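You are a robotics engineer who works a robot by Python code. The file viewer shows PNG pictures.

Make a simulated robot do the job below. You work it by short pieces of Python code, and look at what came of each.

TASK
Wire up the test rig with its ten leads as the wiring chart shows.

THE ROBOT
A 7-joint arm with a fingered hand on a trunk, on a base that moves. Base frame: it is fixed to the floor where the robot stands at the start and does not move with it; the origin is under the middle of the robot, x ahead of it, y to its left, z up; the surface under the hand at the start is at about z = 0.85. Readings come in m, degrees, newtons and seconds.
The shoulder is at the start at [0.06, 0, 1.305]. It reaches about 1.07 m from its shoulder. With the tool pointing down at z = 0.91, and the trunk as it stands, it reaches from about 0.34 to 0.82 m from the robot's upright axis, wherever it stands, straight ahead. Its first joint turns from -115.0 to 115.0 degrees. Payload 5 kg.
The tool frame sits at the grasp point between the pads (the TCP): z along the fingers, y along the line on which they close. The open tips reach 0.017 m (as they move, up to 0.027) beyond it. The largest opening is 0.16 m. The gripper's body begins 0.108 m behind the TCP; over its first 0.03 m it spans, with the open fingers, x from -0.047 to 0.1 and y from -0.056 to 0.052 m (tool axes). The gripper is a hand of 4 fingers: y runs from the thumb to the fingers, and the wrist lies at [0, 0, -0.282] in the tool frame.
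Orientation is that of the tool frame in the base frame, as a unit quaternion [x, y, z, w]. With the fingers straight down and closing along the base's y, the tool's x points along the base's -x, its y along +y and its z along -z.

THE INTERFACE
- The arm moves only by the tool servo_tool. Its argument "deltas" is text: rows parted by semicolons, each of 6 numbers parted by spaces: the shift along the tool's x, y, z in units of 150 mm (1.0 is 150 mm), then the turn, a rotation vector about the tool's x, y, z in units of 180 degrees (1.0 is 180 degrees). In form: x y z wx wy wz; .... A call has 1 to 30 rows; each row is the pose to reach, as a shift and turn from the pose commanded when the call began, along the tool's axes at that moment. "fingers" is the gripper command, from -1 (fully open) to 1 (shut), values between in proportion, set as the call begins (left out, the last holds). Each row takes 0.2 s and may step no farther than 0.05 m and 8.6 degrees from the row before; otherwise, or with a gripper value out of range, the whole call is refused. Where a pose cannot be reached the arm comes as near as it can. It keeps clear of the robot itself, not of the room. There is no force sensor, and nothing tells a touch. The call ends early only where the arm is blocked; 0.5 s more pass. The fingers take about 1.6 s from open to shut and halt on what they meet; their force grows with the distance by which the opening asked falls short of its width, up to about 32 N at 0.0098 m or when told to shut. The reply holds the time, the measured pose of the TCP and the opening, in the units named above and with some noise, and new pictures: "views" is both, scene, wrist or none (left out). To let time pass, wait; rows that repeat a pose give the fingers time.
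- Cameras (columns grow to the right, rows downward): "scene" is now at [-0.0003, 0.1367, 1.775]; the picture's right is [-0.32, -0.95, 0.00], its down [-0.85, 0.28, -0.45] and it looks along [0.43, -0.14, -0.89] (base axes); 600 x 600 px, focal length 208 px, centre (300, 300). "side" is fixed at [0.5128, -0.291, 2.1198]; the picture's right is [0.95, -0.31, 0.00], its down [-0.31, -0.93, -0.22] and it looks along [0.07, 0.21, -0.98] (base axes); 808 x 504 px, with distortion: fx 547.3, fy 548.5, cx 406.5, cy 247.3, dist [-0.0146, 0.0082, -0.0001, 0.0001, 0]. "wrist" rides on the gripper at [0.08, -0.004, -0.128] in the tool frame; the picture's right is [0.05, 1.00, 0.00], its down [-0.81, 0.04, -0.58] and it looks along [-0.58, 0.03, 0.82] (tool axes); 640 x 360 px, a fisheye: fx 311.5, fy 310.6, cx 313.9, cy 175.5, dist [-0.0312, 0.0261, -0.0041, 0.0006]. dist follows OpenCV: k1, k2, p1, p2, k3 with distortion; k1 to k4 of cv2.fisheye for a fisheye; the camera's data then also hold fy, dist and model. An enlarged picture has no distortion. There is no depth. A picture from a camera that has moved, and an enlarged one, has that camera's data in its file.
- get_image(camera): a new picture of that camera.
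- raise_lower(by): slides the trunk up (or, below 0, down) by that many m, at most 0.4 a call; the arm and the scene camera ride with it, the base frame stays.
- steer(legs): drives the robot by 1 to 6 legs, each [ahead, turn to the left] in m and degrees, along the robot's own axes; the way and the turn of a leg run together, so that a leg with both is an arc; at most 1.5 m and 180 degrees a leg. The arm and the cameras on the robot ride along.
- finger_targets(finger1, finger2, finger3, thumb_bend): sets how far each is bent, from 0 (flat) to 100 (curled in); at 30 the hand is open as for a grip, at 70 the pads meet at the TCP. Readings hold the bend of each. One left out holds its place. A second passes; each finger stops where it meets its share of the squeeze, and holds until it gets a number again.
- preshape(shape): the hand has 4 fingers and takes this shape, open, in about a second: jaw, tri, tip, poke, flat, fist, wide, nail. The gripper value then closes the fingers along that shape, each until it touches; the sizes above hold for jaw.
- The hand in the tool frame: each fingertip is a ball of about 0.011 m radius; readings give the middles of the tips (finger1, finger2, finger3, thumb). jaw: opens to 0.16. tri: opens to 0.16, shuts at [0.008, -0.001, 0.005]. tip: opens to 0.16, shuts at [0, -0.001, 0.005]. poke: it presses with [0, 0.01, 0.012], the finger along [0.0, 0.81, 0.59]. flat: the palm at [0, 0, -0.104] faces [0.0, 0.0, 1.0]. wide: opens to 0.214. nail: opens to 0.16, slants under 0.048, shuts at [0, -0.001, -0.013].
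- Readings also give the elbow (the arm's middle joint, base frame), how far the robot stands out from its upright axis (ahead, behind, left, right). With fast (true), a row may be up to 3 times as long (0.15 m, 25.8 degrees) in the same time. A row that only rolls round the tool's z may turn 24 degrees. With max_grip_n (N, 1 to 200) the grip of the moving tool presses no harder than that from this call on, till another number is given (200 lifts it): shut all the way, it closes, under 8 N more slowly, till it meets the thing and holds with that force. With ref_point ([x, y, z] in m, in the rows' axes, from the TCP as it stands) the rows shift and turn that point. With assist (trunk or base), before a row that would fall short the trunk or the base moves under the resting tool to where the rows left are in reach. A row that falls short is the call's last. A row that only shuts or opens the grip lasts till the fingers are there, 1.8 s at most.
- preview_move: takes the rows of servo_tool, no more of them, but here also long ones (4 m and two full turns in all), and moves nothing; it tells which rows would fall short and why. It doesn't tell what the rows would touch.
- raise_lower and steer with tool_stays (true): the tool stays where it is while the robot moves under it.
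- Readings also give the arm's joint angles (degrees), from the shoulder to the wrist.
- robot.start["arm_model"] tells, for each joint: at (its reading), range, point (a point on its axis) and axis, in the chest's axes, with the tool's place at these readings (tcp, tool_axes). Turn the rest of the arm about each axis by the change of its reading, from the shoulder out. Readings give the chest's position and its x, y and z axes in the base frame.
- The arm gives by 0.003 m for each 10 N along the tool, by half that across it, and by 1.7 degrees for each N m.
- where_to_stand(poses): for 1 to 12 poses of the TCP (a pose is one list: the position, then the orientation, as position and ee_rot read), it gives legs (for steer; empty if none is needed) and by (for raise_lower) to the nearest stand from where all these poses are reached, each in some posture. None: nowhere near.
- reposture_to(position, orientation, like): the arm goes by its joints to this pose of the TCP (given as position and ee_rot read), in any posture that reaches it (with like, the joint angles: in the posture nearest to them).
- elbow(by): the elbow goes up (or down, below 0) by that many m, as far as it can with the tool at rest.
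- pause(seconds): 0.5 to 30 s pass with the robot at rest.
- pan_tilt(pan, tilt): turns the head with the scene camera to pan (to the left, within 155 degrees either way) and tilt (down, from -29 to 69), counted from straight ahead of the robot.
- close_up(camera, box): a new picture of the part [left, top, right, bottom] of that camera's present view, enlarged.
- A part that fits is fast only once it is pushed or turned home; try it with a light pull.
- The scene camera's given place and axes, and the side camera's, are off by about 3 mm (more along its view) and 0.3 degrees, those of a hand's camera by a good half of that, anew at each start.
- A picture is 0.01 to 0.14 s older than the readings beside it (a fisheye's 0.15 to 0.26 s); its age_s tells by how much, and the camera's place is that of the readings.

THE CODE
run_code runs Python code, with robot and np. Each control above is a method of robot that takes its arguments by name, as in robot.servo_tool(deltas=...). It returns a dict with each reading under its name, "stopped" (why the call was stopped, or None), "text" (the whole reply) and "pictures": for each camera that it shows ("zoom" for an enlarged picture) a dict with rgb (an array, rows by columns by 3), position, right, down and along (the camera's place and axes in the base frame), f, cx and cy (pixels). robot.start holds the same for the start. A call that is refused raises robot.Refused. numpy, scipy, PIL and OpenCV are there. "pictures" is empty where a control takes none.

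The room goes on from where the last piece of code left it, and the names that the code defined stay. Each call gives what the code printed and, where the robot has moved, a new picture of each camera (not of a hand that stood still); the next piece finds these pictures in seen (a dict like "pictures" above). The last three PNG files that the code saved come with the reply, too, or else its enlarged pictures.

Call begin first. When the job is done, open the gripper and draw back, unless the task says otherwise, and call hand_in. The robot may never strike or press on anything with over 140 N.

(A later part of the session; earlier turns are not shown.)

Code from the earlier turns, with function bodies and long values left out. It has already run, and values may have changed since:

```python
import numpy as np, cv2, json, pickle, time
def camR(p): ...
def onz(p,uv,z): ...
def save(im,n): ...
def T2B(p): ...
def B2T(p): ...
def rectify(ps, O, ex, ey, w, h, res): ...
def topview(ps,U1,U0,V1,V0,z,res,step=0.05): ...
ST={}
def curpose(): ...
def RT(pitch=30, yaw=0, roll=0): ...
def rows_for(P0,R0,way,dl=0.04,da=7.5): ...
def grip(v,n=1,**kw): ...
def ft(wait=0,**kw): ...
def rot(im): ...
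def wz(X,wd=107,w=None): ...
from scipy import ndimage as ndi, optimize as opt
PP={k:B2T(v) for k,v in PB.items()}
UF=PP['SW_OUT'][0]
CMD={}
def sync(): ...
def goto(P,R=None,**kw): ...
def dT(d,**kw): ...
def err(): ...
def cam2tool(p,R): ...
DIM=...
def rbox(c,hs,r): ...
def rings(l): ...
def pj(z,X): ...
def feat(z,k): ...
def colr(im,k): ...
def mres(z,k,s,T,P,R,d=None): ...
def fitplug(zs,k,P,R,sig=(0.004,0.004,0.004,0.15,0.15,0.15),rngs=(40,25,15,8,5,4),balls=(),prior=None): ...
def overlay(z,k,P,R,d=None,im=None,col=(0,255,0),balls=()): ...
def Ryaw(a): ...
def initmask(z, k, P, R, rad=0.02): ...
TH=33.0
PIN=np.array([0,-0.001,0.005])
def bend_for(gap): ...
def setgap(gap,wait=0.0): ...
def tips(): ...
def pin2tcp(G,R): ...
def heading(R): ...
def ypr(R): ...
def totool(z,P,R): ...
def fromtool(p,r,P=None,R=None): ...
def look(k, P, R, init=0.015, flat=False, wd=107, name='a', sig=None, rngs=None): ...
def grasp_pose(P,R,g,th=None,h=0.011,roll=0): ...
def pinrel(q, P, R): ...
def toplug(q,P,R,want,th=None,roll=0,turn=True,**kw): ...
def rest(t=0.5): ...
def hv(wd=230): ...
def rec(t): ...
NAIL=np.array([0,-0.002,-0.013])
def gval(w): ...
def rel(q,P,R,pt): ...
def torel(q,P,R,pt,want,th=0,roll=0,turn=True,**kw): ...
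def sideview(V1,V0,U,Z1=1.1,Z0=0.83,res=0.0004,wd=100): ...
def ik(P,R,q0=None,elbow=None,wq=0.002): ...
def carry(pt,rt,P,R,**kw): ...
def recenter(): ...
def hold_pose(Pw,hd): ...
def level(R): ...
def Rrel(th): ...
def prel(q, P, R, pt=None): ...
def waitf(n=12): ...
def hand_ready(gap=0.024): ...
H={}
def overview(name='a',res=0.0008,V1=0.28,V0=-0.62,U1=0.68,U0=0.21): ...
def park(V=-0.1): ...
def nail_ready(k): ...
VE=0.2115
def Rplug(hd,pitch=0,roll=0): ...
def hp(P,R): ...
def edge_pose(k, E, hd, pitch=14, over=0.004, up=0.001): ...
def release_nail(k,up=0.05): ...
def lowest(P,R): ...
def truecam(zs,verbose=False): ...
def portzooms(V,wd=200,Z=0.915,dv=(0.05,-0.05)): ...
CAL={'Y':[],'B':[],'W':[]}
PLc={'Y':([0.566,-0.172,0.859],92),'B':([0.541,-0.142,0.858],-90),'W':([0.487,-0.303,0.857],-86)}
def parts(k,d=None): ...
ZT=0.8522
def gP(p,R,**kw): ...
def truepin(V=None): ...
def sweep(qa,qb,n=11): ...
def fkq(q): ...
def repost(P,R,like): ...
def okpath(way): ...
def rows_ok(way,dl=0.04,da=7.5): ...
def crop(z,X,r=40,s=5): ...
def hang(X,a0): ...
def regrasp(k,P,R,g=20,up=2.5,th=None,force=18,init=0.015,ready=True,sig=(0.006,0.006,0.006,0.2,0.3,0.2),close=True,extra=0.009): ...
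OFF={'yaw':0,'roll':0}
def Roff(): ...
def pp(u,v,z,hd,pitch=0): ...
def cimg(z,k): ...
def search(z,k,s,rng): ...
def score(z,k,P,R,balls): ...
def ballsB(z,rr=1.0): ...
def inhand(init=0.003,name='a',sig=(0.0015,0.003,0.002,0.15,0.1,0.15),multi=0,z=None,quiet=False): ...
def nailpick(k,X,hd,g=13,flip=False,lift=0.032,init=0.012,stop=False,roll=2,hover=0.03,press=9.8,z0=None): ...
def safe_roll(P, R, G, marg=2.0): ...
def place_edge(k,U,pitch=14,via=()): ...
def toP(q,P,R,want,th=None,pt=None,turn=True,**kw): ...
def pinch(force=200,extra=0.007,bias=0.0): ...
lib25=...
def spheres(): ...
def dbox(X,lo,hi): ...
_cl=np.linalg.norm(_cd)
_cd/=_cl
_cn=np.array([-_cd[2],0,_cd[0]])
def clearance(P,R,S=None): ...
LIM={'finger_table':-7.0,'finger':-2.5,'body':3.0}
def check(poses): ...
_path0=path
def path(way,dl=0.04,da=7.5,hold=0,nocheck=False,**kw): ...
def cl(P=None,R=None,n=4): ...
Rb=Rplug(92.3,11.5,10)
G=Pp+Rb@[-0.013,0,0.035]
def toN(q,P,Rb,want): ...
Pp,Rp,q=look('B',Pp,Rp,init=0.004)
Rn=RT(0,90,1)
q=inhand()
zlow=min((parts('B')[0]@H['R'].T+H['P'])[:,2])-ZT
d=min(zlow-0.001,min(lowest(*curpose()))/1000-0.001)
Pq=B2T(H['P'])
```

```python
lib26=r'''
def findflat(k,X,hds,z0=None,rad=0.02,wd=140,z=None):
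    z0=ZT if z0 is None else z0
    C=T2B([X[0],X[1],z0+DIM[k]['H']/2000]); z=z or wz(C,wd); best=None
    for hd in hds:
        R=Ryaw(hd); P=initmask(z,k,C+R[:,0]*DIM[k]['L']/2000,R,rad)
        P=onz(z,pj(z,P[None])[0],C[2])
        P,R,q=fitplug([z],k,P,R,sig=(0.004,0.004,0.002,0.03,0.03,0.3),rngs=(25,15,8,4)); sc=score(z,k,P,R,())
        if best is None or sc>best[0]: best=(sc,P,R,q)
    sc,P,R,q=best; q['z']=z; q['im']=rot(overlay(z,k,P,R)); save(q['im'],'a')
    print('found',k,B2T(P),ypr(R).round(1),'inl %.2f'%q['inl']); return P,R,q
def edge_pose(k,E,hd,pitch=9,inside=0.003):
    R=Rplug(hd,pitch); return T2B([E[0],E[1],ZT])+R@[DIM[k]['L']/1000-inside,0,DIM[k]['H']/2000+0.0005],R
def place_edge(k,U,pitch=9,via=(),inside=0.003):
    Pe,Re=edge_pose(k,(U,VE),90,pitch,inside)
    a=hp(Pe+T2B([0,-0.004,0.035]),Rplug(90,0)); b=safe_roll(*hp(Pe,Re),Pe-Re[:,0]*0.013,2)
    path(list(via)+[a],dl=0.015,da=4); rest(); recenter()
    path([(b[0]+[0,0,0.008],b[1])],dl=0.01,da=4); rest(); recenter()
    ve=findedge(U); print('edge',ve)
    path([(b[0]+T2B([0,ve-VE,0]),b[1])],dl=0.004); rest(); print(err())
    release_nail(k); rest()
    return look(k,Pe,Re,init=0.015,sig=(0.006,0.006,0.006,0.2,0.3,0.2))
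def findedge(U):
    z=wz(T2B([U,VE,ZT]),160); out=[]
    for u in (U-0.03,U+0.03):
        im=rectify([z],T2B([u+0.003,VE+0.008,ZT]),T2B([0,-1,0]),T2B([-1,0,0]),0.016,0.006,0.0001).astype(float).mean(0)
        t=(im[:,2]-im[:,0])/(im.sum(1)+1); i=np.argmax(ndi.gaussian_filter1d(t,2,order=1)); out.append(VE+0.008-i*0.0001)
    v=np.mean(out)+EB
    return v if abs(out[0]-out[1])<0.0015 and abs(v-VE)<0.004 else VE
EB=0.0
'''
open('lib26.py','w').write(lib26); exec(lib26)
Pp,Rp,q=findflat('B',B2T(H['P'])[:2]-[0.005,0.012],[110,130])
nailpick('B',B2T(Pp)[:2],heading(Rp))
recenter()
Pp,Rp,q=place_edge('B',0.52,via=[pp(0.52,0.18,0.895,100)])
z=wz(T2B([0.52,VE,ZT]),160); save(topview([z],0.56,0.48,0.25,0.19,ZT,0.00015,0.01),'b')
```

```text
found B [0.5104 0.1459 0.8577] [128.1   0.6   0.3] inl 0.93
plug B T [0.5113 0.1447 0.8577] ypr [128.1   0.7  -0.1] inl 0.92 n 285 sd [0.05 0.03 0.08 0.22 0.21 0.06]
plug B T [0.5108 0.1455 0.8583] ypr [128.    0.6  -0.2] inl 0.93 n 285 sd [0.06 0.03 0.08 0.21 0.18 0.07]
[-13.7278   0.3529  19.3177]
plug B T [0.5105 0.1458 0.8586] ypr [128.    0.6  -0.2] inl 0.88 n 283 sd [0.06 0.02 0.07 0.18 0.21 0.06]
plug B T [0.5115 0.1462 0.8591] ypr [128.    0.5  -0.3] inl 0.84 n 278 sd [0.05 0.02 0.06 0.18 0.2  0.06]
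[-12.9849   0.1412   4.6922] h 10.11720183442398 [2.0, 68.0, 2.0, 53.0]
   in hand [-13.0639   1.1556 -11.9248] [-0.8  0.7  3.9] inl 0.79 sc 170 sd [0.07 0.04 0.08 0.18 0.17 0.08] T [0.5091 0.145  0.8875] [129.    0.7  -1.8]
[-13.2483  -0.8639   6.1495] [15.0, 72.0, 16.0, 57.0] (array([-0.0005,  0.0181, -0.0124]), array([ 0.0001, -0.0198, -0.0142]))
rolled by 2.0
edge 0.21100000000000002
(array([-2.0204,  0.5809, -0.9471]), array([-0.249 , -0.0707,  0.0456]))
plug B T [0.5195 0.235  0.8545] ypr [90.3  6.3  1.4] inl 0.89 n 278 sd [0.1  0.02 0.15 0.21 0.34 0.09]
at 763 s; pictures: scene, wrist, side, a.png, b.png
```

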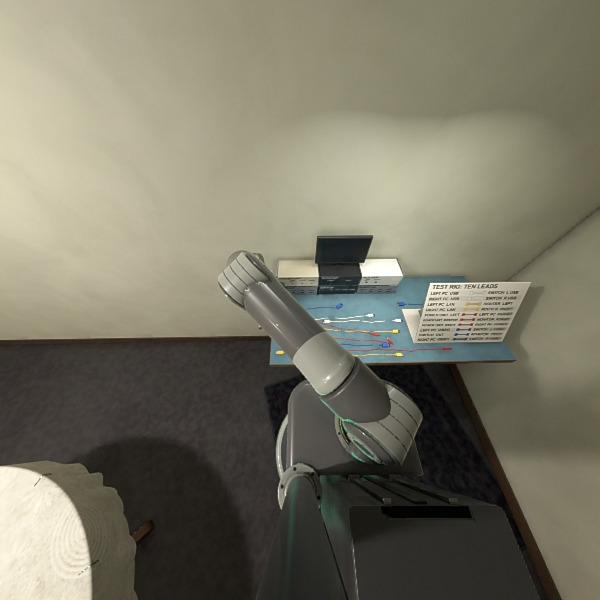

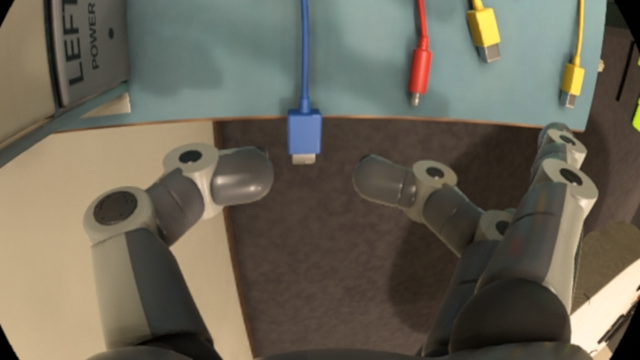

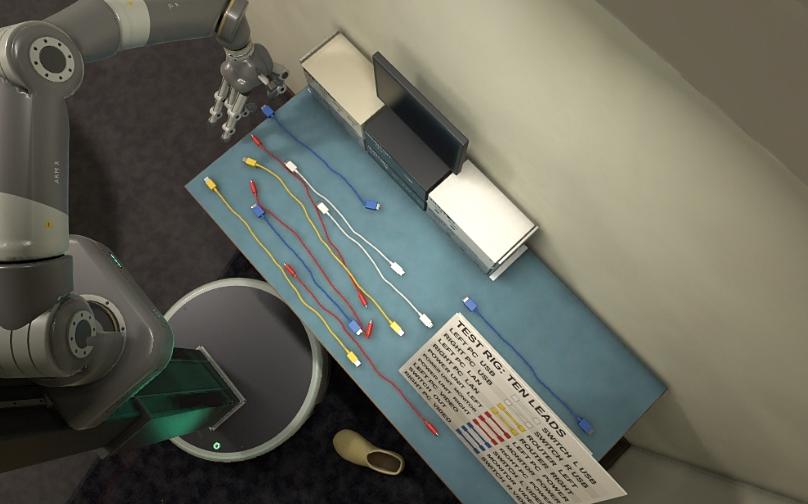

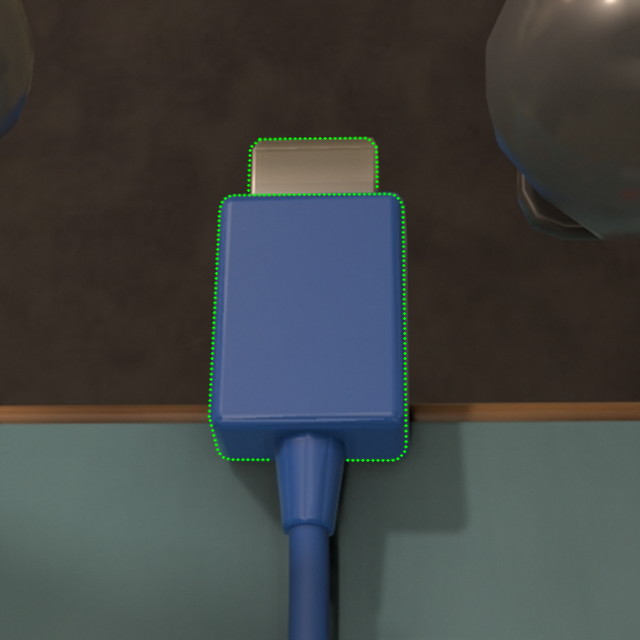

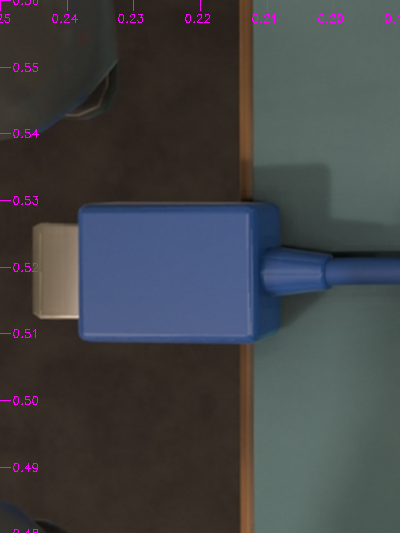

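```python
lib27=r'''
def limroll(R,lim=6):
    y,p,r=ypr(R); return Rplug(y,p,np.clip(r,-lim,lim))
def regrasp(k,P,R,g=20,up=2.5,th=None,init=0.015,ready=True,sig=(0.006,0.006,0.006,0.2,0.3,0.2)):
    th=TH if th is None else th; W=DIM[k]['W']/1000
    if ready: hand_ready(W+0.011)
    recenter()
    lv=(lambda R: level(R)) if k=='R' else (lambda R: R)
    Rn=level(R)@Rrel(th); G=P+R@[-g/1000,0,0]+[0,0,0.03]
    path([(G-Rn@PIN+[0,0,0.04],Rn),(G-Rn@PIN,Rn)]); rest(); recenter()
    P,R,q=look(k,P,R,init=init,sig=sig); R=lv(R)
    if q['inl']<0.6 or abs(ypr(R)[2])>12: raise RuntimeError('bad fit or rolled')
    toP(q,P,limroll(R),[-g,0,up+12],th=th,dl=0.015); rest()
    P,R,q=look(k,P,R,init=0.004); R=lv(R)
    toP(q,P,limroll(R),[-g,0,up],th=th,dl=0.006); rest()
    P,R,q=look(k,P,R,init=0.004); R=lv(R); e=prel(q,P,R); print(e,cl(n=3))
    for i in range(2):
        if np.abs(e[0]-[-g,0,up]).max()<1.0: break
        toP(q,P,R,[-g,0,up],turn=False); rest(); P,R,q=look(k,P,R,init=0.004); R=lv(R); e=prel(q,P,R); print(e,err()[0])
    H['k']=k; H['pt'],H['rt']=totool(q['z'],P,R); H['im0']=q['im']
'''
open('lib27.py','w').write(lib27); exec(lib27)
OFF.update(yaw=-3,roll=-1)
dT([0,0,0.03]); regrasp('B',Pp,Rp,th=35,g=18,up=3.2); pinch(bias=0.1)
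```

```text
hand [0.0, 62.0, 100.0, 62.0] (array([-0.0001,  0.0269,  0.0073]), array([-0.0004, -0.0288,  0.0039]))
plug B T [0.5192 0.235  0.8558] ypr [90.2  5.3 -0.2] inl 0.82 n 221 sd [0.17 0.04 0.09 0.16 0.13 0.09]
plug B T [0.5185 0.2346 0.8564] ypr [90.4  5.5 -0.3] inl 0.96 n 245 sd [0.13 0.03 0.06 0.14 0.1  0.08]
rolled by 1.5
plug B T [0.5195 0.2325 0.8563] ypr [90.2  5.5 -0.4] inl 0.99 n 210 sd [0.14 0.03 0.05 0.14 0.1  0.09]
(array([-16.4441,   0.2384,   4.4823]), array([-2.7, 35.2,  0.2])) [(0.9, 'th', 'table'), (1.8, 'f2', 'table'), (2.4, 'f1', 'table')]
rolled by 0.5
plug B T [0.5194 0.2329 0.858 ] ypr [90.3  5.5 -0.4] inl 0.99 n 210 sd [0.14 0.04 0.05 0.15 0.1  0.1 ]
(array([-16.5686,   0.3181,   4.3519]), array([-2.4, 35.2,  0.6])) [1.0338 3.0476 3.3078]
rolled by 0.5
plug B T [0.5191 0.2351 0.8557] ypr [90.5  5.6 -0.4] inl 0.99 n 209 sd [0.14 0.04 0.06 0.15 0.1  0.1 ]
(array([-17.5281,  -0.5616,   5.4607]), array([-2.4, 35.5,  0.8])) [0.7221 4.2271 3.6069]
67.14473684210526 [0.0, 65.0, 100.0, 68.0] (array([-0.0005,  0.0194,  0.0074]), array([ 0.0001, -0.0187,  0.0055]))
   in hand [-18.4297  -2.657    4.582 ] [-3.8 36.2  1.3] inl 0.78 sc 113 sd [0.27 0.06 0.1  0.16 0.13 0.15] T [0.5156 0.2352 0.8561] [91.8  6.3 -0.4]
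at 785 s; pictures: scene, wrist, side, a.png
```

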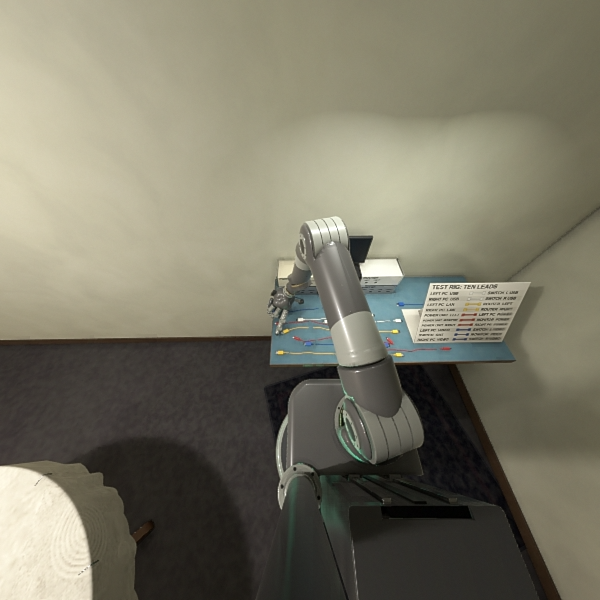

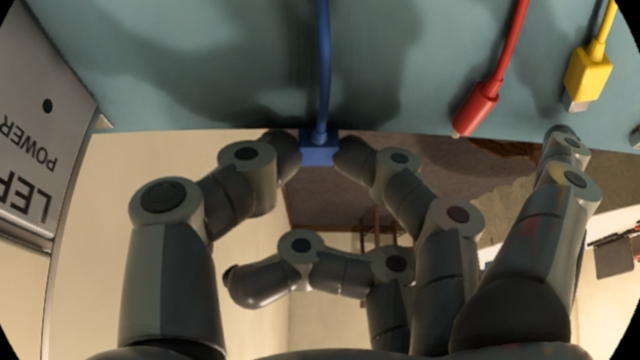

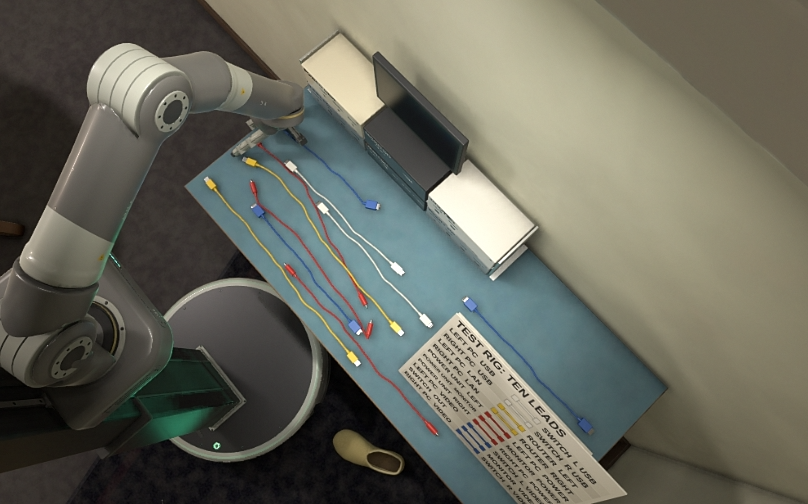

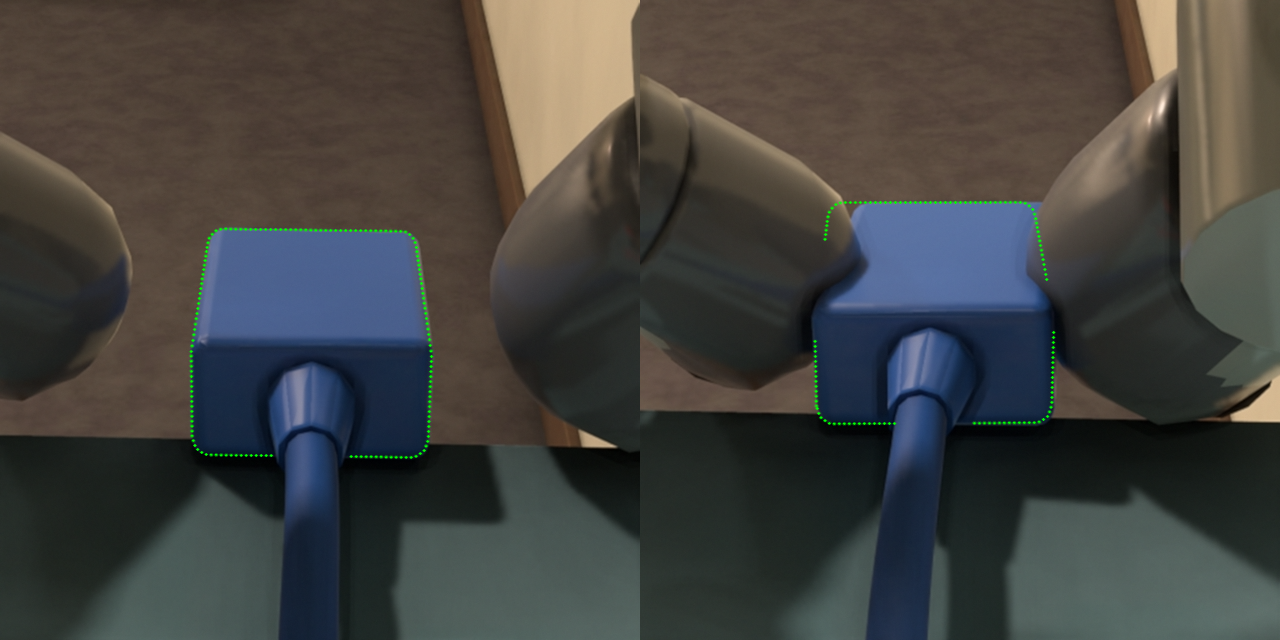

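```python
dT([0,0.004,0.015],dl=0.006); rest(); recenter()
ZZ=H['q']['z']
def drawrel(z,k,P,R,r1=3.5,r2=2.5,ln=8,rc=2.0,s=4):
    L=DIM[k]['L']; c=pj(z,(P+R@[-(L+4)/1000,0,0])[None])[0]; x0,y0=(c-80).astype(int)
    im=cv2.resize(z['rgb'][y0:y0+160,x0:x0+160],None,fx=s,fy=s,interpolation=cv2.INTER_CUBIC)
    im=np.clip(im.astype(float)*1.6,0,255).astype(np.uint8)
    for x,r in ((-L,r1),(-L-ln,r2),(-L-ln,rc)):
        for u in pj(z,rings([(x,r)])/1000@R.T+P)[::2]:
            v=(u-[x0,y0]+0.5)*s-0.5; cv2.circle(im,(int(round(v[0])),int(round(v[1]))),1,(0,255,0),-1)
    return rot(im)
ims=[]
for k,j in (('B',1),('Y',1),('W',0)):
    z=CAL[k][j]; X,hd=PLc[k]; P,R,q=fitplug(CAL[k],k,T2B({'B':[0.5431,-0.1424,0.8577],'Y':[0.5661,-0.1725,0.8585],'W':[0.4887,-0.3017,0.8567]}[k]),Ryaw({'B':-88.3,'Y':92.3,'W':-86.1}[k]),rngs=(8,4))
    ims.append(drawrel(z,k,P,R))
save(np.hstack(ims),'b')
save(drawrel(ZZ,'B',H['P'],H['R']),'a')
```

```text
at 786 s; pictures: scene, wrist, side, b.png, a.png
```

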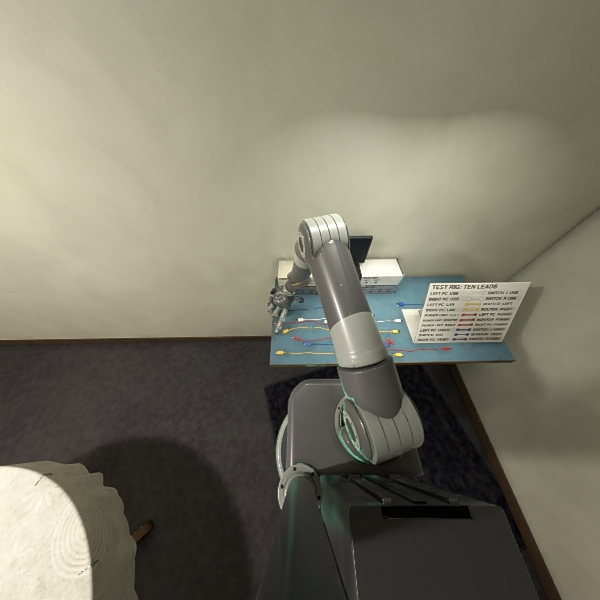

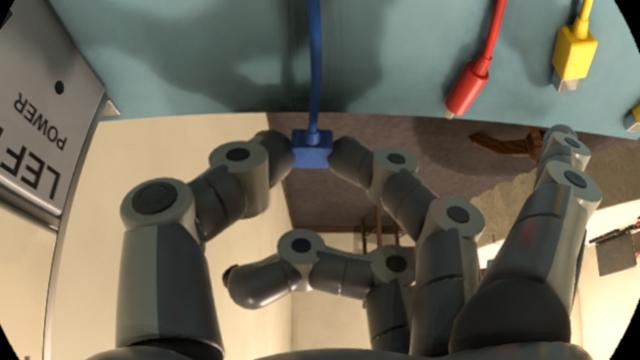

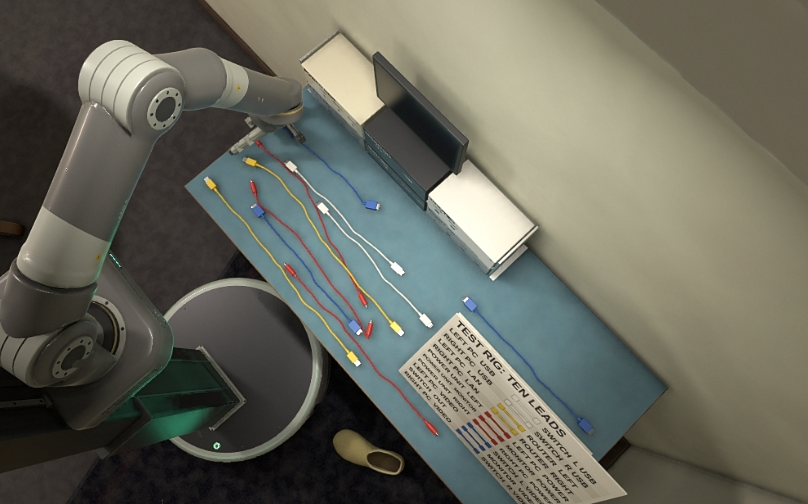

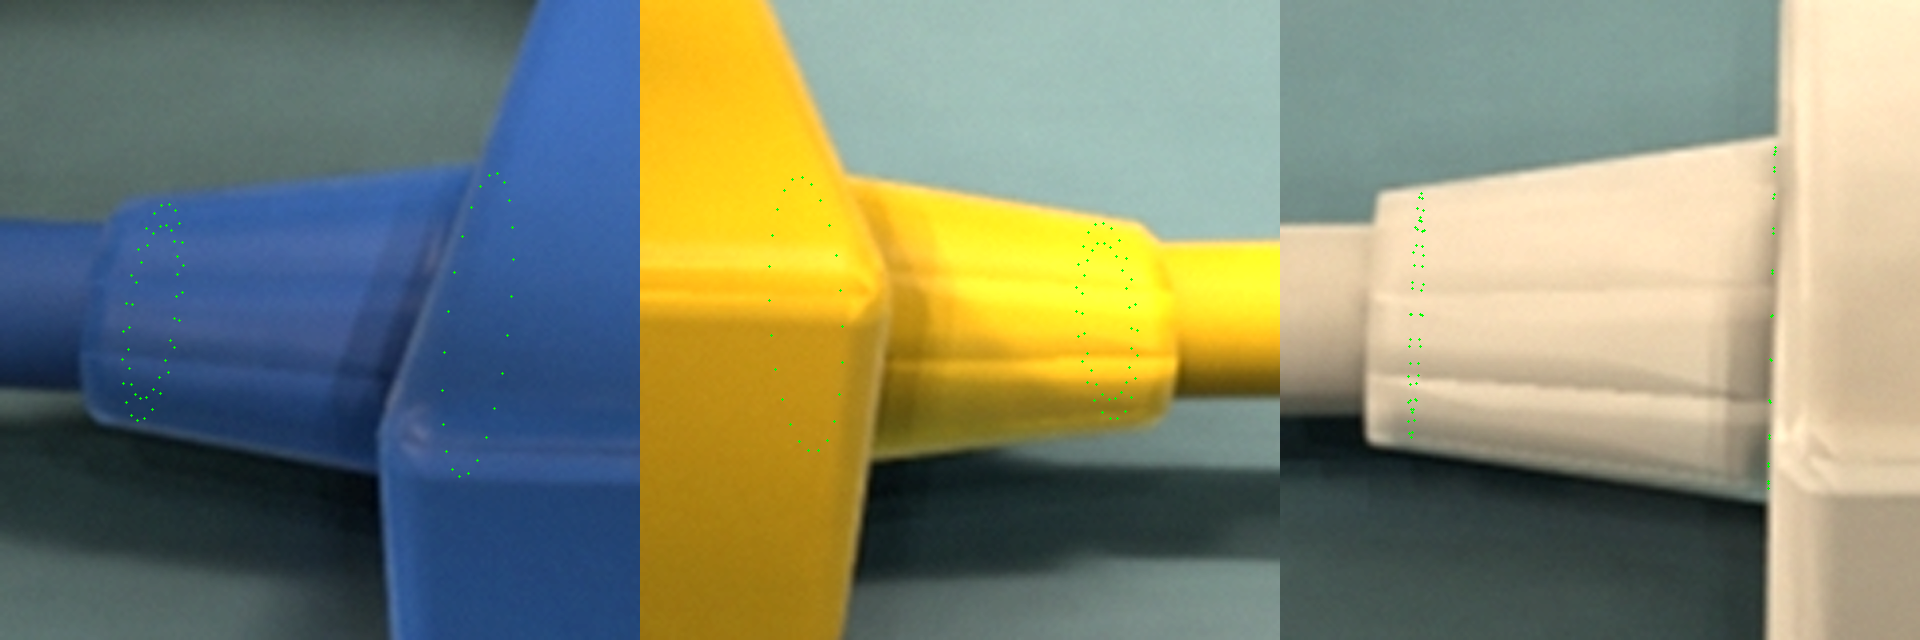

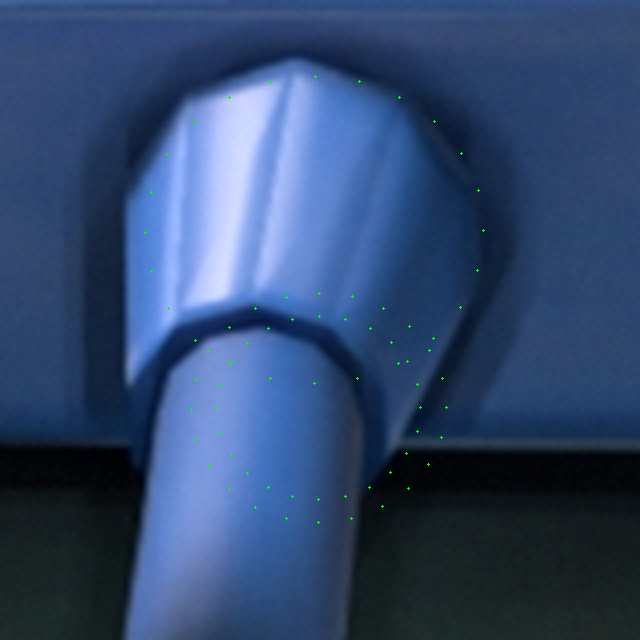

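```python
open('allA.txt','w').write(''.join('#####'+f+open(f).read() for f in ['lib5.py','lib6.py','lib7.py','lib8.py']))
open('allB.txt','w').write(''.join('#####'+f+open(f).read() for f in ['lib%d.py'%i for i in range(17,24)]))
print(DIM, PP, H.keys())
```

```text
{'Y': {'L': 24, 'W': 14.95, 'H': 12.85, 'l': 13, 'w': 11.8, 'h': 8.0, 'r': 1.5, 'c': 1.8, 'cl': 1.8}, 'B': {'L': 26.9, 'W': 19.85, 'H': 10.85, 'l': 9, 'w': 14.1, 'h': 4.3, 'r': 1.5, 'c': 1.0, 'cl': 1.7}, 'W': {'L': 26, 'W': 16, 'H': 8.87, 'l': 8.7, 'w': 12.1, 'h': 4.5, 'r': 1.5, 'c': 0.9, 'cl': 1.6}, 'R': {'L': 27.9, 'W': 11.95, 'H': 11.95, 'l': 9, 'w': 5.2, 'h': 5.2}} {'LPC_POWER': array([0.6282, 0.1523, 0.876 ]), 'LPC_LAN': array([0.6282, 0.1063, 0.876 ]), 'LPC_USB': array([0.6282, 0.0583, 0.876 ]), 'LPC_VIDEO': array([0.6282, 0.0103, 0.876 ]), 'PU_LEFT': array([0.6282, 0.1103, 0.954 ]), 'PU_MON': array([0.6282, 0.0603, 0.954 ]), 'PU_RIGHT': array([0.6282, 0.0103, 0.954 ]), 'SW_LVIDEO': array([ 0.6282, -0.0497,  0.876 ]), 'SW_LUSB': array([ 0.6282, -0.0897,  0.876 ]), 'SW_OUT': array([ 0.6282, -0.1297,  0.876 ]), 'SW_RUSB': array([ 0.6282, -0.1697,  0.876 ]), 'SW_RVIDEO': array([ 0.6282, -0.2097,  0.876 ]), 'MON_POWER': array([ 0.6282, -0.0847,  0.954 ]), 'MON_VIDEO': array([ 0.6282, -0.1747,  0.954 ]), 'RPC_POWER': array([ 0.6282, -0.2677,  0.876 ]), 'RPC_LAN': array([ 0.6282, -0.3137,  0.876 ]), 'RPC_USB': array([ 0.6282, -0.3617,  0.876 ]), 'RPC_VIDEO': array([ 0.6282, -0.4097,  0.876 ]), 'RT_LEFT': array([ 0.6282, -0.2697,  0.954 ]), 'RT_RIGHT': array([ 0.6282, -0.3197,  0.954 ])} dict_keys(['k', 'pt', 'rt', 'q', 'P', 'R', 'im0'])
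at 786 s; pictures: none, as the robot has not moved
```

View /workdir/runs/start0/allA.txt

```text
     1	#####lib5.py
     2	from scipy import ndimage as ndi, optimize as opt
     3	PORT={ 'LPC_POWER':(0.1476,0,'R'),'LPC_LAN':(0.1018,0,'Y'),'LPC_USB':(0.0536,0,'W'),'LPC_VIDEO':(0.0056,0,'B'),
     4	 'PU_LEFT':(0.1056,1,'R'),'PU_MON':(0.0556,1,'R'),'PU_RIGHT':(0.0056,1,'R'),
     5	 'SW_LVIDEO':(-0.0534,0,'B'),'SW_LUSB':(-0.0934,0,'W'),'SW_OUT':(-0.1334,0,'B'),'SW_RUSB':(-0.1736,0,'W'),'SW_RVIDEO':(-0.2138,0,'B'),
     6	 'MON_POWER':(-0.0884,1,'R'),'MON_VIDEO':(-0.1786,1,'B'),
     7	 'RPC_POWER':(-0.2704,0,'R'),'RPC_LAN':(-0.3166,0,'Y'),'RPC_USB':(-0.3648,0,'W'),'RPC_VIDEO':(-0.413,0,'B'),
     8	 'RT_LEFT':(-0.2724,1,'Y'),'RT_RIGHT':(-0.3226,1,'Y')}
     9	PP={k:np.array([0.628,v[0],0.8755+0.078*v[1]]) for k,v in PORT.items()}
    10	HS={'R':(0.0064,0.0064),'Y':(0.0128,0.0092),'W':(0.0132,0.0056),'B':(0.0152,0.0056)}
    11	def findport(z,name,X=None,rng=0.003):
    12	    X=PP[name] if X is None else X
    13	    w,h=HS[PORT[name][2]]; res=0.00008; m=0.0015
    14	    W=w+2*m+2*rng+0.001;H=h+2*m+2*rng+0.001
    15	    c=proj(z,T2B([X+[0,W/2,H/2],X+[0,-W/2,-H/2]]))
    16	    if c.min()<1 or c.max()>z['rgb'].shape[0]-2: return None
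    17	    nx=int(W/res/2);ny=int(H/res/2)
    18	    im=rectify([z],T2B(X+[0,nx*res,ny*res]),T2B([0,-1,0]),np.array([0,0,-1.]),(2*nx+1.01)*res,(2*ny+1.01)*res,res)
    19	    g=np.log(ndi.gaussian_filter(im.astype(float).mean(2),1.5)+10); g=g-ndi.gaussian_filter(g,12)
    20	    ax=int((w/2+m)/res);ay=int((h/2+m)/res); yy,xx=np.mgrid[-ay:ay+1,-ax:ax+1]
    21	    # coarse: ring template
    22	    if PORT[name][2]=='R': d=np.hypot(xx,yy)*res-w/2
    23	    else: d=np.maximum(np.abs(xx)*res-w/2,np.abs(yy)*res-h/2)
    24	    T=np.exp(-((d-0.0004)/0.0004)**2)-0.8*np.exp(-((d+0.0005)/0.0005)**2)
    25	    s=cv2.matchTemplate(g.astype(np.float32),T.astype(np.float32),cv2.TM_CCOEFF_NORMED)
    26	    y0,x0=np.unravel_index(s.argmax(),s.shape); sc=s.max(); x0+=ax;y0+=ay
    27	    def f(p):
    28	        a=ndi.map_coordinates(g,[p[1]+yy,p[0]+xx],order=1,mode='nearest'); a=a[d<0.0012]; return -np.corrcoef(a,a[::-1])[0,1]
    29	    o=opt.minimize(f,[x0,y0],method='Nelder-Mead',options=dict(xatol=0.05,fatol=1e-4,initial_simplex=[[x0,y0],[x0+1.5,y0],[x0,y0+1.5]]))
    30	    Y=X+[0,(nx-o.x[0])*res,(ny-o.x[1])*res]
    31	    return dict(X=Y,uv=proj(z,T2B(Y)),sc=sc,sym=-o.fun,im=im,c=o.x)
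    32	#####lib6.py
    33	LAY={'LPC_POWER':282,'LPC_LAN':236,'LPC_USB':188,'LPC_VIDEO':140,'PU_LEFT':240,'PU_MON':190,'PU_RIGHT':140,'SW_LVIDEO':80,'SW_LUSB':40,'SW_OUT':0,'SW_RUSB':-40,'SW_RVIDEO':-80,'MON_POWER':45,'MON_VIDEO':-45,'RPC_POWER':-138,'RPC_LAN':-184,'RPC_USB':-232,'RPC_VIDEO':-280,'RT_LEFT':-140,'RT_RIGHT':-190}
    34	def movecam(z,dp,dr):
    35	    d=dict(z); R=Rot.from_rotvec(dr).as_matrix()@camR(z); d['position']=z['position']+dp
    36	    d['right'],d['down'],d['along']=R.T; return d
    37	def setcam(z,p,R):
    38	    d=dict(z); d['position']=np.array(p); d['right'],d['down'],d['along']=R.T; return d
    39	def pnp(obs,z0,sp=0.002,sr=0.008):
    40	    # obs: (zoom,X base,uv) all from one hand pose; returns the camera's true place and axes
    41	    p0=z0['position'];R0=camR(z0)
    42	    def f(x):
    43	        R=Rot.from_rotvec(x[3:]).as_matrix()@R0; p=p0+x[:3]; out=[]
    44	        for z,X,uv in obs:
    45	            c=(X-p)@R; out+=list((c[:2]/c[2]-(np.array(uv)-[z['cx'],z['cy']])/z['f'])/0.00015)
    46	        return np.r_[out,x[:3]/sp,x[3:]/sr]
    47	    o=opt.least_squares(f,np.zeros(6),x_scale=1e-3,loss='soft_l1',f_scale=2.)
    48	    return p0+o.x[:3],Rot.from_rotvec(o.x[3:]).as_matrix()@R0,np.sqrt(np.mean(o.fun[:-6]**2))
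    49	#####lib7.py
    50	CMD={}
    51	def sync():
    52	    CMD['P'],CMD['R']=curpose()
    53	def path(way,dl=0.04,da=7.5,hold=0,quiet=False,**kw):
    54	    P0,R0=CMD['P'],CMD['R']
    55	    poses=rows_for(P0,R0,[(np.array(P,float),R) for P,R in way],dl,da)
    56	    poses+= [poses[-1]]*hold
    57	    while poses:
    58	        ch,poses=poses[:30],poses[30:]
    59	        r=upd(robot.servo_tool(deltas=fmt(P0,R0,ch),**kw))
    60	        P0,R0=ch[-1]; CMD['P'],CMD['R']=P0,R0
    61	        e=np.linalg.norm(curpose()[0]-P0); ea=np.degrees(Rot.from_matrix(R0.T@curpose()[1]).magnitude())
    62	        if r['stopped'] or 'short' in r['text']:
    63	            print(r['text']); sync(); raise RuntimeError('stopped')
    64	        if e>0.012 or ea>4: print('OFF TARGET',e,ea,r['text']); raise RuntimeError('off')
    65	    return r
    66	def goto(P,R=None,**kw):
    67	    return path([(P,CMD['R'] if R is None else R)],**kw)
    68	def dT(d,**kw): return goto(CMD['P']+T2B(d),**kw)
    69	def err():
    70	    P,R=curpose(); return B2T(P-CMD['P'])*1000, np.degrees(B2T(Rot.from_matrix(R@CMD['R'].T).as_rotvec()))
    71	def wristcam(P=None,R=None):
    72	    if P is None: P,R=curpose()
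    73	    d=dict(WC); d['position']=P+R@WC['p']
    74	    for k in ('right','down','along'): d[k]=R@WC['t'+k]
    75	    return d
    76	def locate(zs,names=None,verbose=False):
    77	    obs=[]
    78	    for z in zs:
    79	        for k in (names or PORT):
    80	            o=findport(z,k)
    81	            if o and o['sc']>0.6 and o['sym']>0.93: obs.append((z,PB[k],o['uv'],k))
    82	    if verbose: print([o[3] for o in obs])
    83	    if not obs: return None
    84	    p,R,e=pnp([o[:3] for o in obs],zs[0]); return p,R,e,len(obs)
    85	def cam2tool(p,R):
    86	    Rc=camR(dict(right=WC['tright'],down=WC['tdown'],along=WC['talong'])); Rt=R@Rc.T
    87	    return p-Rt@WC['p'],Rt
    88	#####lib8.py
    89	from scipy.spatial import ConvexHull
    90	DIM={'Y':dict(L=24,W=15,H=12.5,l=13,w=11.7,h=8.1),'B':dict(L=27,W=21,H=10.5,l=9,w=14,h=4.5),'W':dict(L=26,W=16,H=8.5,l=9,w=12,h=4.5),'R':dict(L=27.6,W=12,H=12,l=9,w=5.5,h=5.5)}
    91	_s=np.array([[np.cos(a)*np.cos(b),np.sin(a)*np.cos(b),np.sin(b)] for a in np.linspace(0,np.pi/2,4) for b in np.linspace(0,np.pi/2,4)])
    92	_sg=np.array([[i,j,k] for i in(-1,1) for j in(-1,1) for k in(-1,1)])
    93	_c=np.array([[0,np.cos(a),np.sin(a)] for a in np.linspace(0,2*np.pi,49)[:-1]])
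    94	def rbox(c,hs,r): return np.vstack([np.array(c)+g*(np.array(hs)-r+_s*r) for g in _sg])
    95	def rings(l): return np.vstack([_c*r+[x,0,0] for x,r in l])
    96	def parts(k,d=None):
    97	    d=d or DIM[k]; L,W,H,l,w,h=[d[x] for x in 'LWHlwh']
    98	    if k=='R':
    99	        b=rings([(0,W/2-0.7),(-0.2,W/2-0.2),(-0.7,W/2),(-L+0.7,W/2),(-L+0.2,W/2-0.2),(-L,W/2-0.7)]); t=rings([(0,w/2),(l-1.6,w/2),(l,w/2-1.3)])
   100	    else:
   101	        b=rbox([-L/2,0,0],[L/2,W/2,H/2],1.2); c=1.2
   102	        t=np.array([[x,sy*(w/2-e),sz*(h/2-e)] for x,e in((0,0),(l-1.6,0),(l,c)) for sy in(-1,1) for sz in(-1,1)])
   103	    r=rings([(-L,3.5),(-L-8,2.5)])
   104	    return [b/1000,t/1000,r/1000]
   105	def pj(z,X):
   106	    c=(X-z['position'])@camR(z); return c[:,:2]/c[:,2:]*z['f']+[z['cx'],z['cy']]
   107	def samples(z,k,P,R,d=None,step=4,balls=()):
   108	    pts=parts(k,d); uv=[pj(z,p@R.T+P) for p in pts]; hs=[ConvexHull(u) for u in uv]
   109	    cx=((z['position']-P)@R)[0]; L=(d or DIM[k])['L']/1000
   110	    out=[]
   111	    for j in (0,1):
   112	        v=hs[j].vertices; carry=0
   113	        for a,b in zip(v,np.roll(v,-1)):
   114	            e=uv[j][b]-uv[j][a]; n=np.linalg.norm(e)
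   115	            t=carry
   116	            while t<n:
   117	                out.append((j,a,b,t/n,e[1]/n,-e[0]/n)); t+=step
   118	            carry=t-n
   119	    o=np.array(out); j=o[:,0].astype(int);a=o[:,1].astype(int);b=o[:,2].astype(int);t=o[:,3:4];N=o[:,4:]
   120	    off=np.array([0,len(pts[0])])[j]; a=a+off;b=b+off; al=np.vstack(pts[:2]); X=al[a]*(1-t)+al[b]*t
   121	    U=pj(z,X@R.T+P)
   122	    def ins(i,m): return (U@hs[i].equations[:,:2].T+hs[i].equations[:,2]).max(1)<m
   123	    keep=~ins(2,6)
   124	    keep&=~((j==1)&ins(0,4))
   125	    if cx>0: keep&=~((j==0)&ins(1,3))
   126	    H,W=z['rgb'].shape[:2]; keep&=(U[:,0]>14)&(U[:,0]<W-15)&(U[:,1]>14)&(U[:,1]<H-15)
   127	    for B,r in balls:
   128	        ub=pj(z,B[None])[0]; rb=r/((B-z['position'])@z['along'])*z['f']
   129	        keep&=np.linalg.norm(U-ub,axis=1)>rb
   130	    return dict(a=a[keep],b=b[keep],t=t[keep],N=N[keep],U=U[keep],j=j[keep])
   131	def feat(z,k):
   132	    if 'F'+k not in z:
   133	        im=cv2.GaussianBlur(z['rgb'].astype(np.float32),(0,0),1.0); z['F'+k]=im
   134	    return z['F'+k]
   135	def colr(im,k):
   136	    R,G,B=im[...,0],im[...,1],im[...,2]
   137	    return {'Y':(R+G)/2-B,'B':B-R,'R':R-G,'W':R-0.25*G}[k]
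   138	def search(z,k,s,rng):
   139	    im=feat(z,k); ts=np.arange(-rng-1,rng+1.01,0.5)
   140	    xy=(s['U'][:,None,:]+ts[None,:,None]*s['N'][:,None,:]).astype(np.float32)
   141	    pr=cv2.remap(im,xy[...,0],xy[...,1],cv2.INTER_LINEAR,borderMode=cv2.BORDER_REPLICATE)
   142	    g=(pr[:,:-4]-pr[:,4:])/2; tt=ts[2:-2]
   143	    gb=np.maximum(colr(g,k),0); gt=np.linalg.norm(g,axis=2)/1.7
   144	    G=np.where((s['j']==0)[:,None],gb,gt); Gw=G*np.exp(-0.5*(tt/(rng*0.8))**2)
   145	    i=Gw[:,1:-1].argmax(1)+1; r=np.arange(len(i)); a,b,c=G[r,i-1],G[r,i],G[r,i+1]
   146	    d=tt[i]+0.5*np.clip((a-c)/(2*(a-2*b+c)-1e-6),-1,1)
   147	    w=np.clip((b-1.0)/4,0,1)*np.where(s['j']==0,1,0.7)
   148	    return s['U']+d[:,None]*s['N'],w
   149	def mres(z,k,s,T,P,R,d=None):
   150	    al=np.vstack(parts(k,d)[:2]); X=al[s['a']]*(1-s['t'])+al[s['b']]*s['t']
   151	    return ((pj(z,X@R.T+P)-T)*s['N']).sum(1)
   152	def fitplug(zs,k,P,R,sig=(0.004,0.004,0.004,0.15,0.15,0.15),rngs=(40,25,15,8,5,4),balls=(),prior=None):
   153	    P0,R0=prior or (P.copy(),R.copy()); sig=np.array(sig,float)
   154	    if k=='R': sig[3]=1e-3
   155	    x=np.r_[R0.T@(P-P0),Rot.from_matrix(R0.T@R).as_rotvec()]
   156	    def pose(x): return P0+R0@x[:3],R0@Rot.from_rotvec(x[3:]).as_matrix()
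   157	    for rng in rngs:
   158	        P,R=pose(x); D=[]
   159	        for z in zs:
   160	            sc=min(1,z['f']/np.linalg.norm(P-z['position'])/11000); rg=max(3,rng*sc)
   161	            s=samples(z,k,P,R,balls=balls,step=max(2,4*sc))
   162	            if len(s['U']): D.append((z,s,*search(z,k,s,rg),max(0.6,rg/6)))
   163	        def f(x):
   164	            P,R=pose(x); out=[]
   165	            for z,s,T,w,sg in D:
   166	                r=mres(z,k,s,T,P,R)/sg; out.append(w*np.sign(r)*np.sqrt(np.log1p(r*r))*0.6)
   167	            return np.concatenate(out+[x/sig])
   168	        o=opt.least_squares(f,x,x_scale=[1e-3]*3+[0.05]*3,max_nfev=15); x=o.x
   169	    P,R=pose(x); q=[(np.abs(mres(z,k,s,T,P,R))<1.5)&(w>0.3) for z,s,T,w,sg in D]
   170	    cov=np.linalg.inv(o.jac.T@o.jac)
   171	    return P,R,dict(inl=float(np.concatenate(q).mean()),n=int(np.concatenate(q).sum()),sd=np.sqrt(np.diag(cov))*np.array([1000]*3+[57.3]*3),cost=o.cost)
   172	def overlay(z,k,P,R,d=None,im=None,col=(0,255,0),balls=()):
   173	    im=z['rgb'].copy() if im is None else im
   174	    s=samples(z,k,P,R,d,step=5,balls=balls)
   175	    for u in s['U']: cv2.circle(im,(int(round(u[0]*16)),int(round(u[1]*16))),14,col,-1,cv2.LINE_AA,4)
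   176	    return im
   177	def Ryaw(a): return TR@Rot.from_euler('z',a,degrees=True).as_matrix()
   178	def initmask(z,k,P,R,rad=0.02):
   179	    # shift P across the view so that the body's outline sits on the best patch of its colour
   180	    im=feat(z,k); c=colr(im,k); c=np.maximum(c,np.median(c)); b=parts(k)[0]; uv=pj(z,b@R.T+P); h=uv[ConvexHull(uv).vertices]
   181	    lo=np.floor(h.min(0))-10; sz=(np.ceil(h.max(0))+10-lo).astype(int)
   182	    T=np.zeros((sz[1],sz[0]),np.float32); cv2.fillConvexPoly(T,np.round(h-lo).astype(np.int32),1.0)
   183	    ring=cv2.dilate(T,np.ones((15,15)))-T; T=T/T.sum()-ring/ring.sum()
   184	    pad=200; cp=cv2.copyMakeBorder(c.astype(np.float32),pad,pad,pad,pad,cv2.BORDER_CONSTANT,value=float(np.median(c)))
   185	    s=cv2.matchTemplate(cp,T,cv2.TM_CCORR); yy,xx=np.mgrid[:s.shape[0],:s.shape[1]]
   186	    dep=(P-z['position'])@z['along']; m=dep/z['f']
   187	    dx=(xx-pad-lo[0])*m;dy=(yy-pad-lo[1])*m; s[np.hypot(dx,dy)>rad]=-1e9
   188	    i=np.unravel_index(s.argmax(),s.shape)
   189	    return P+dx[i]*z['right']+dy[i]*z['down']
   190	
```

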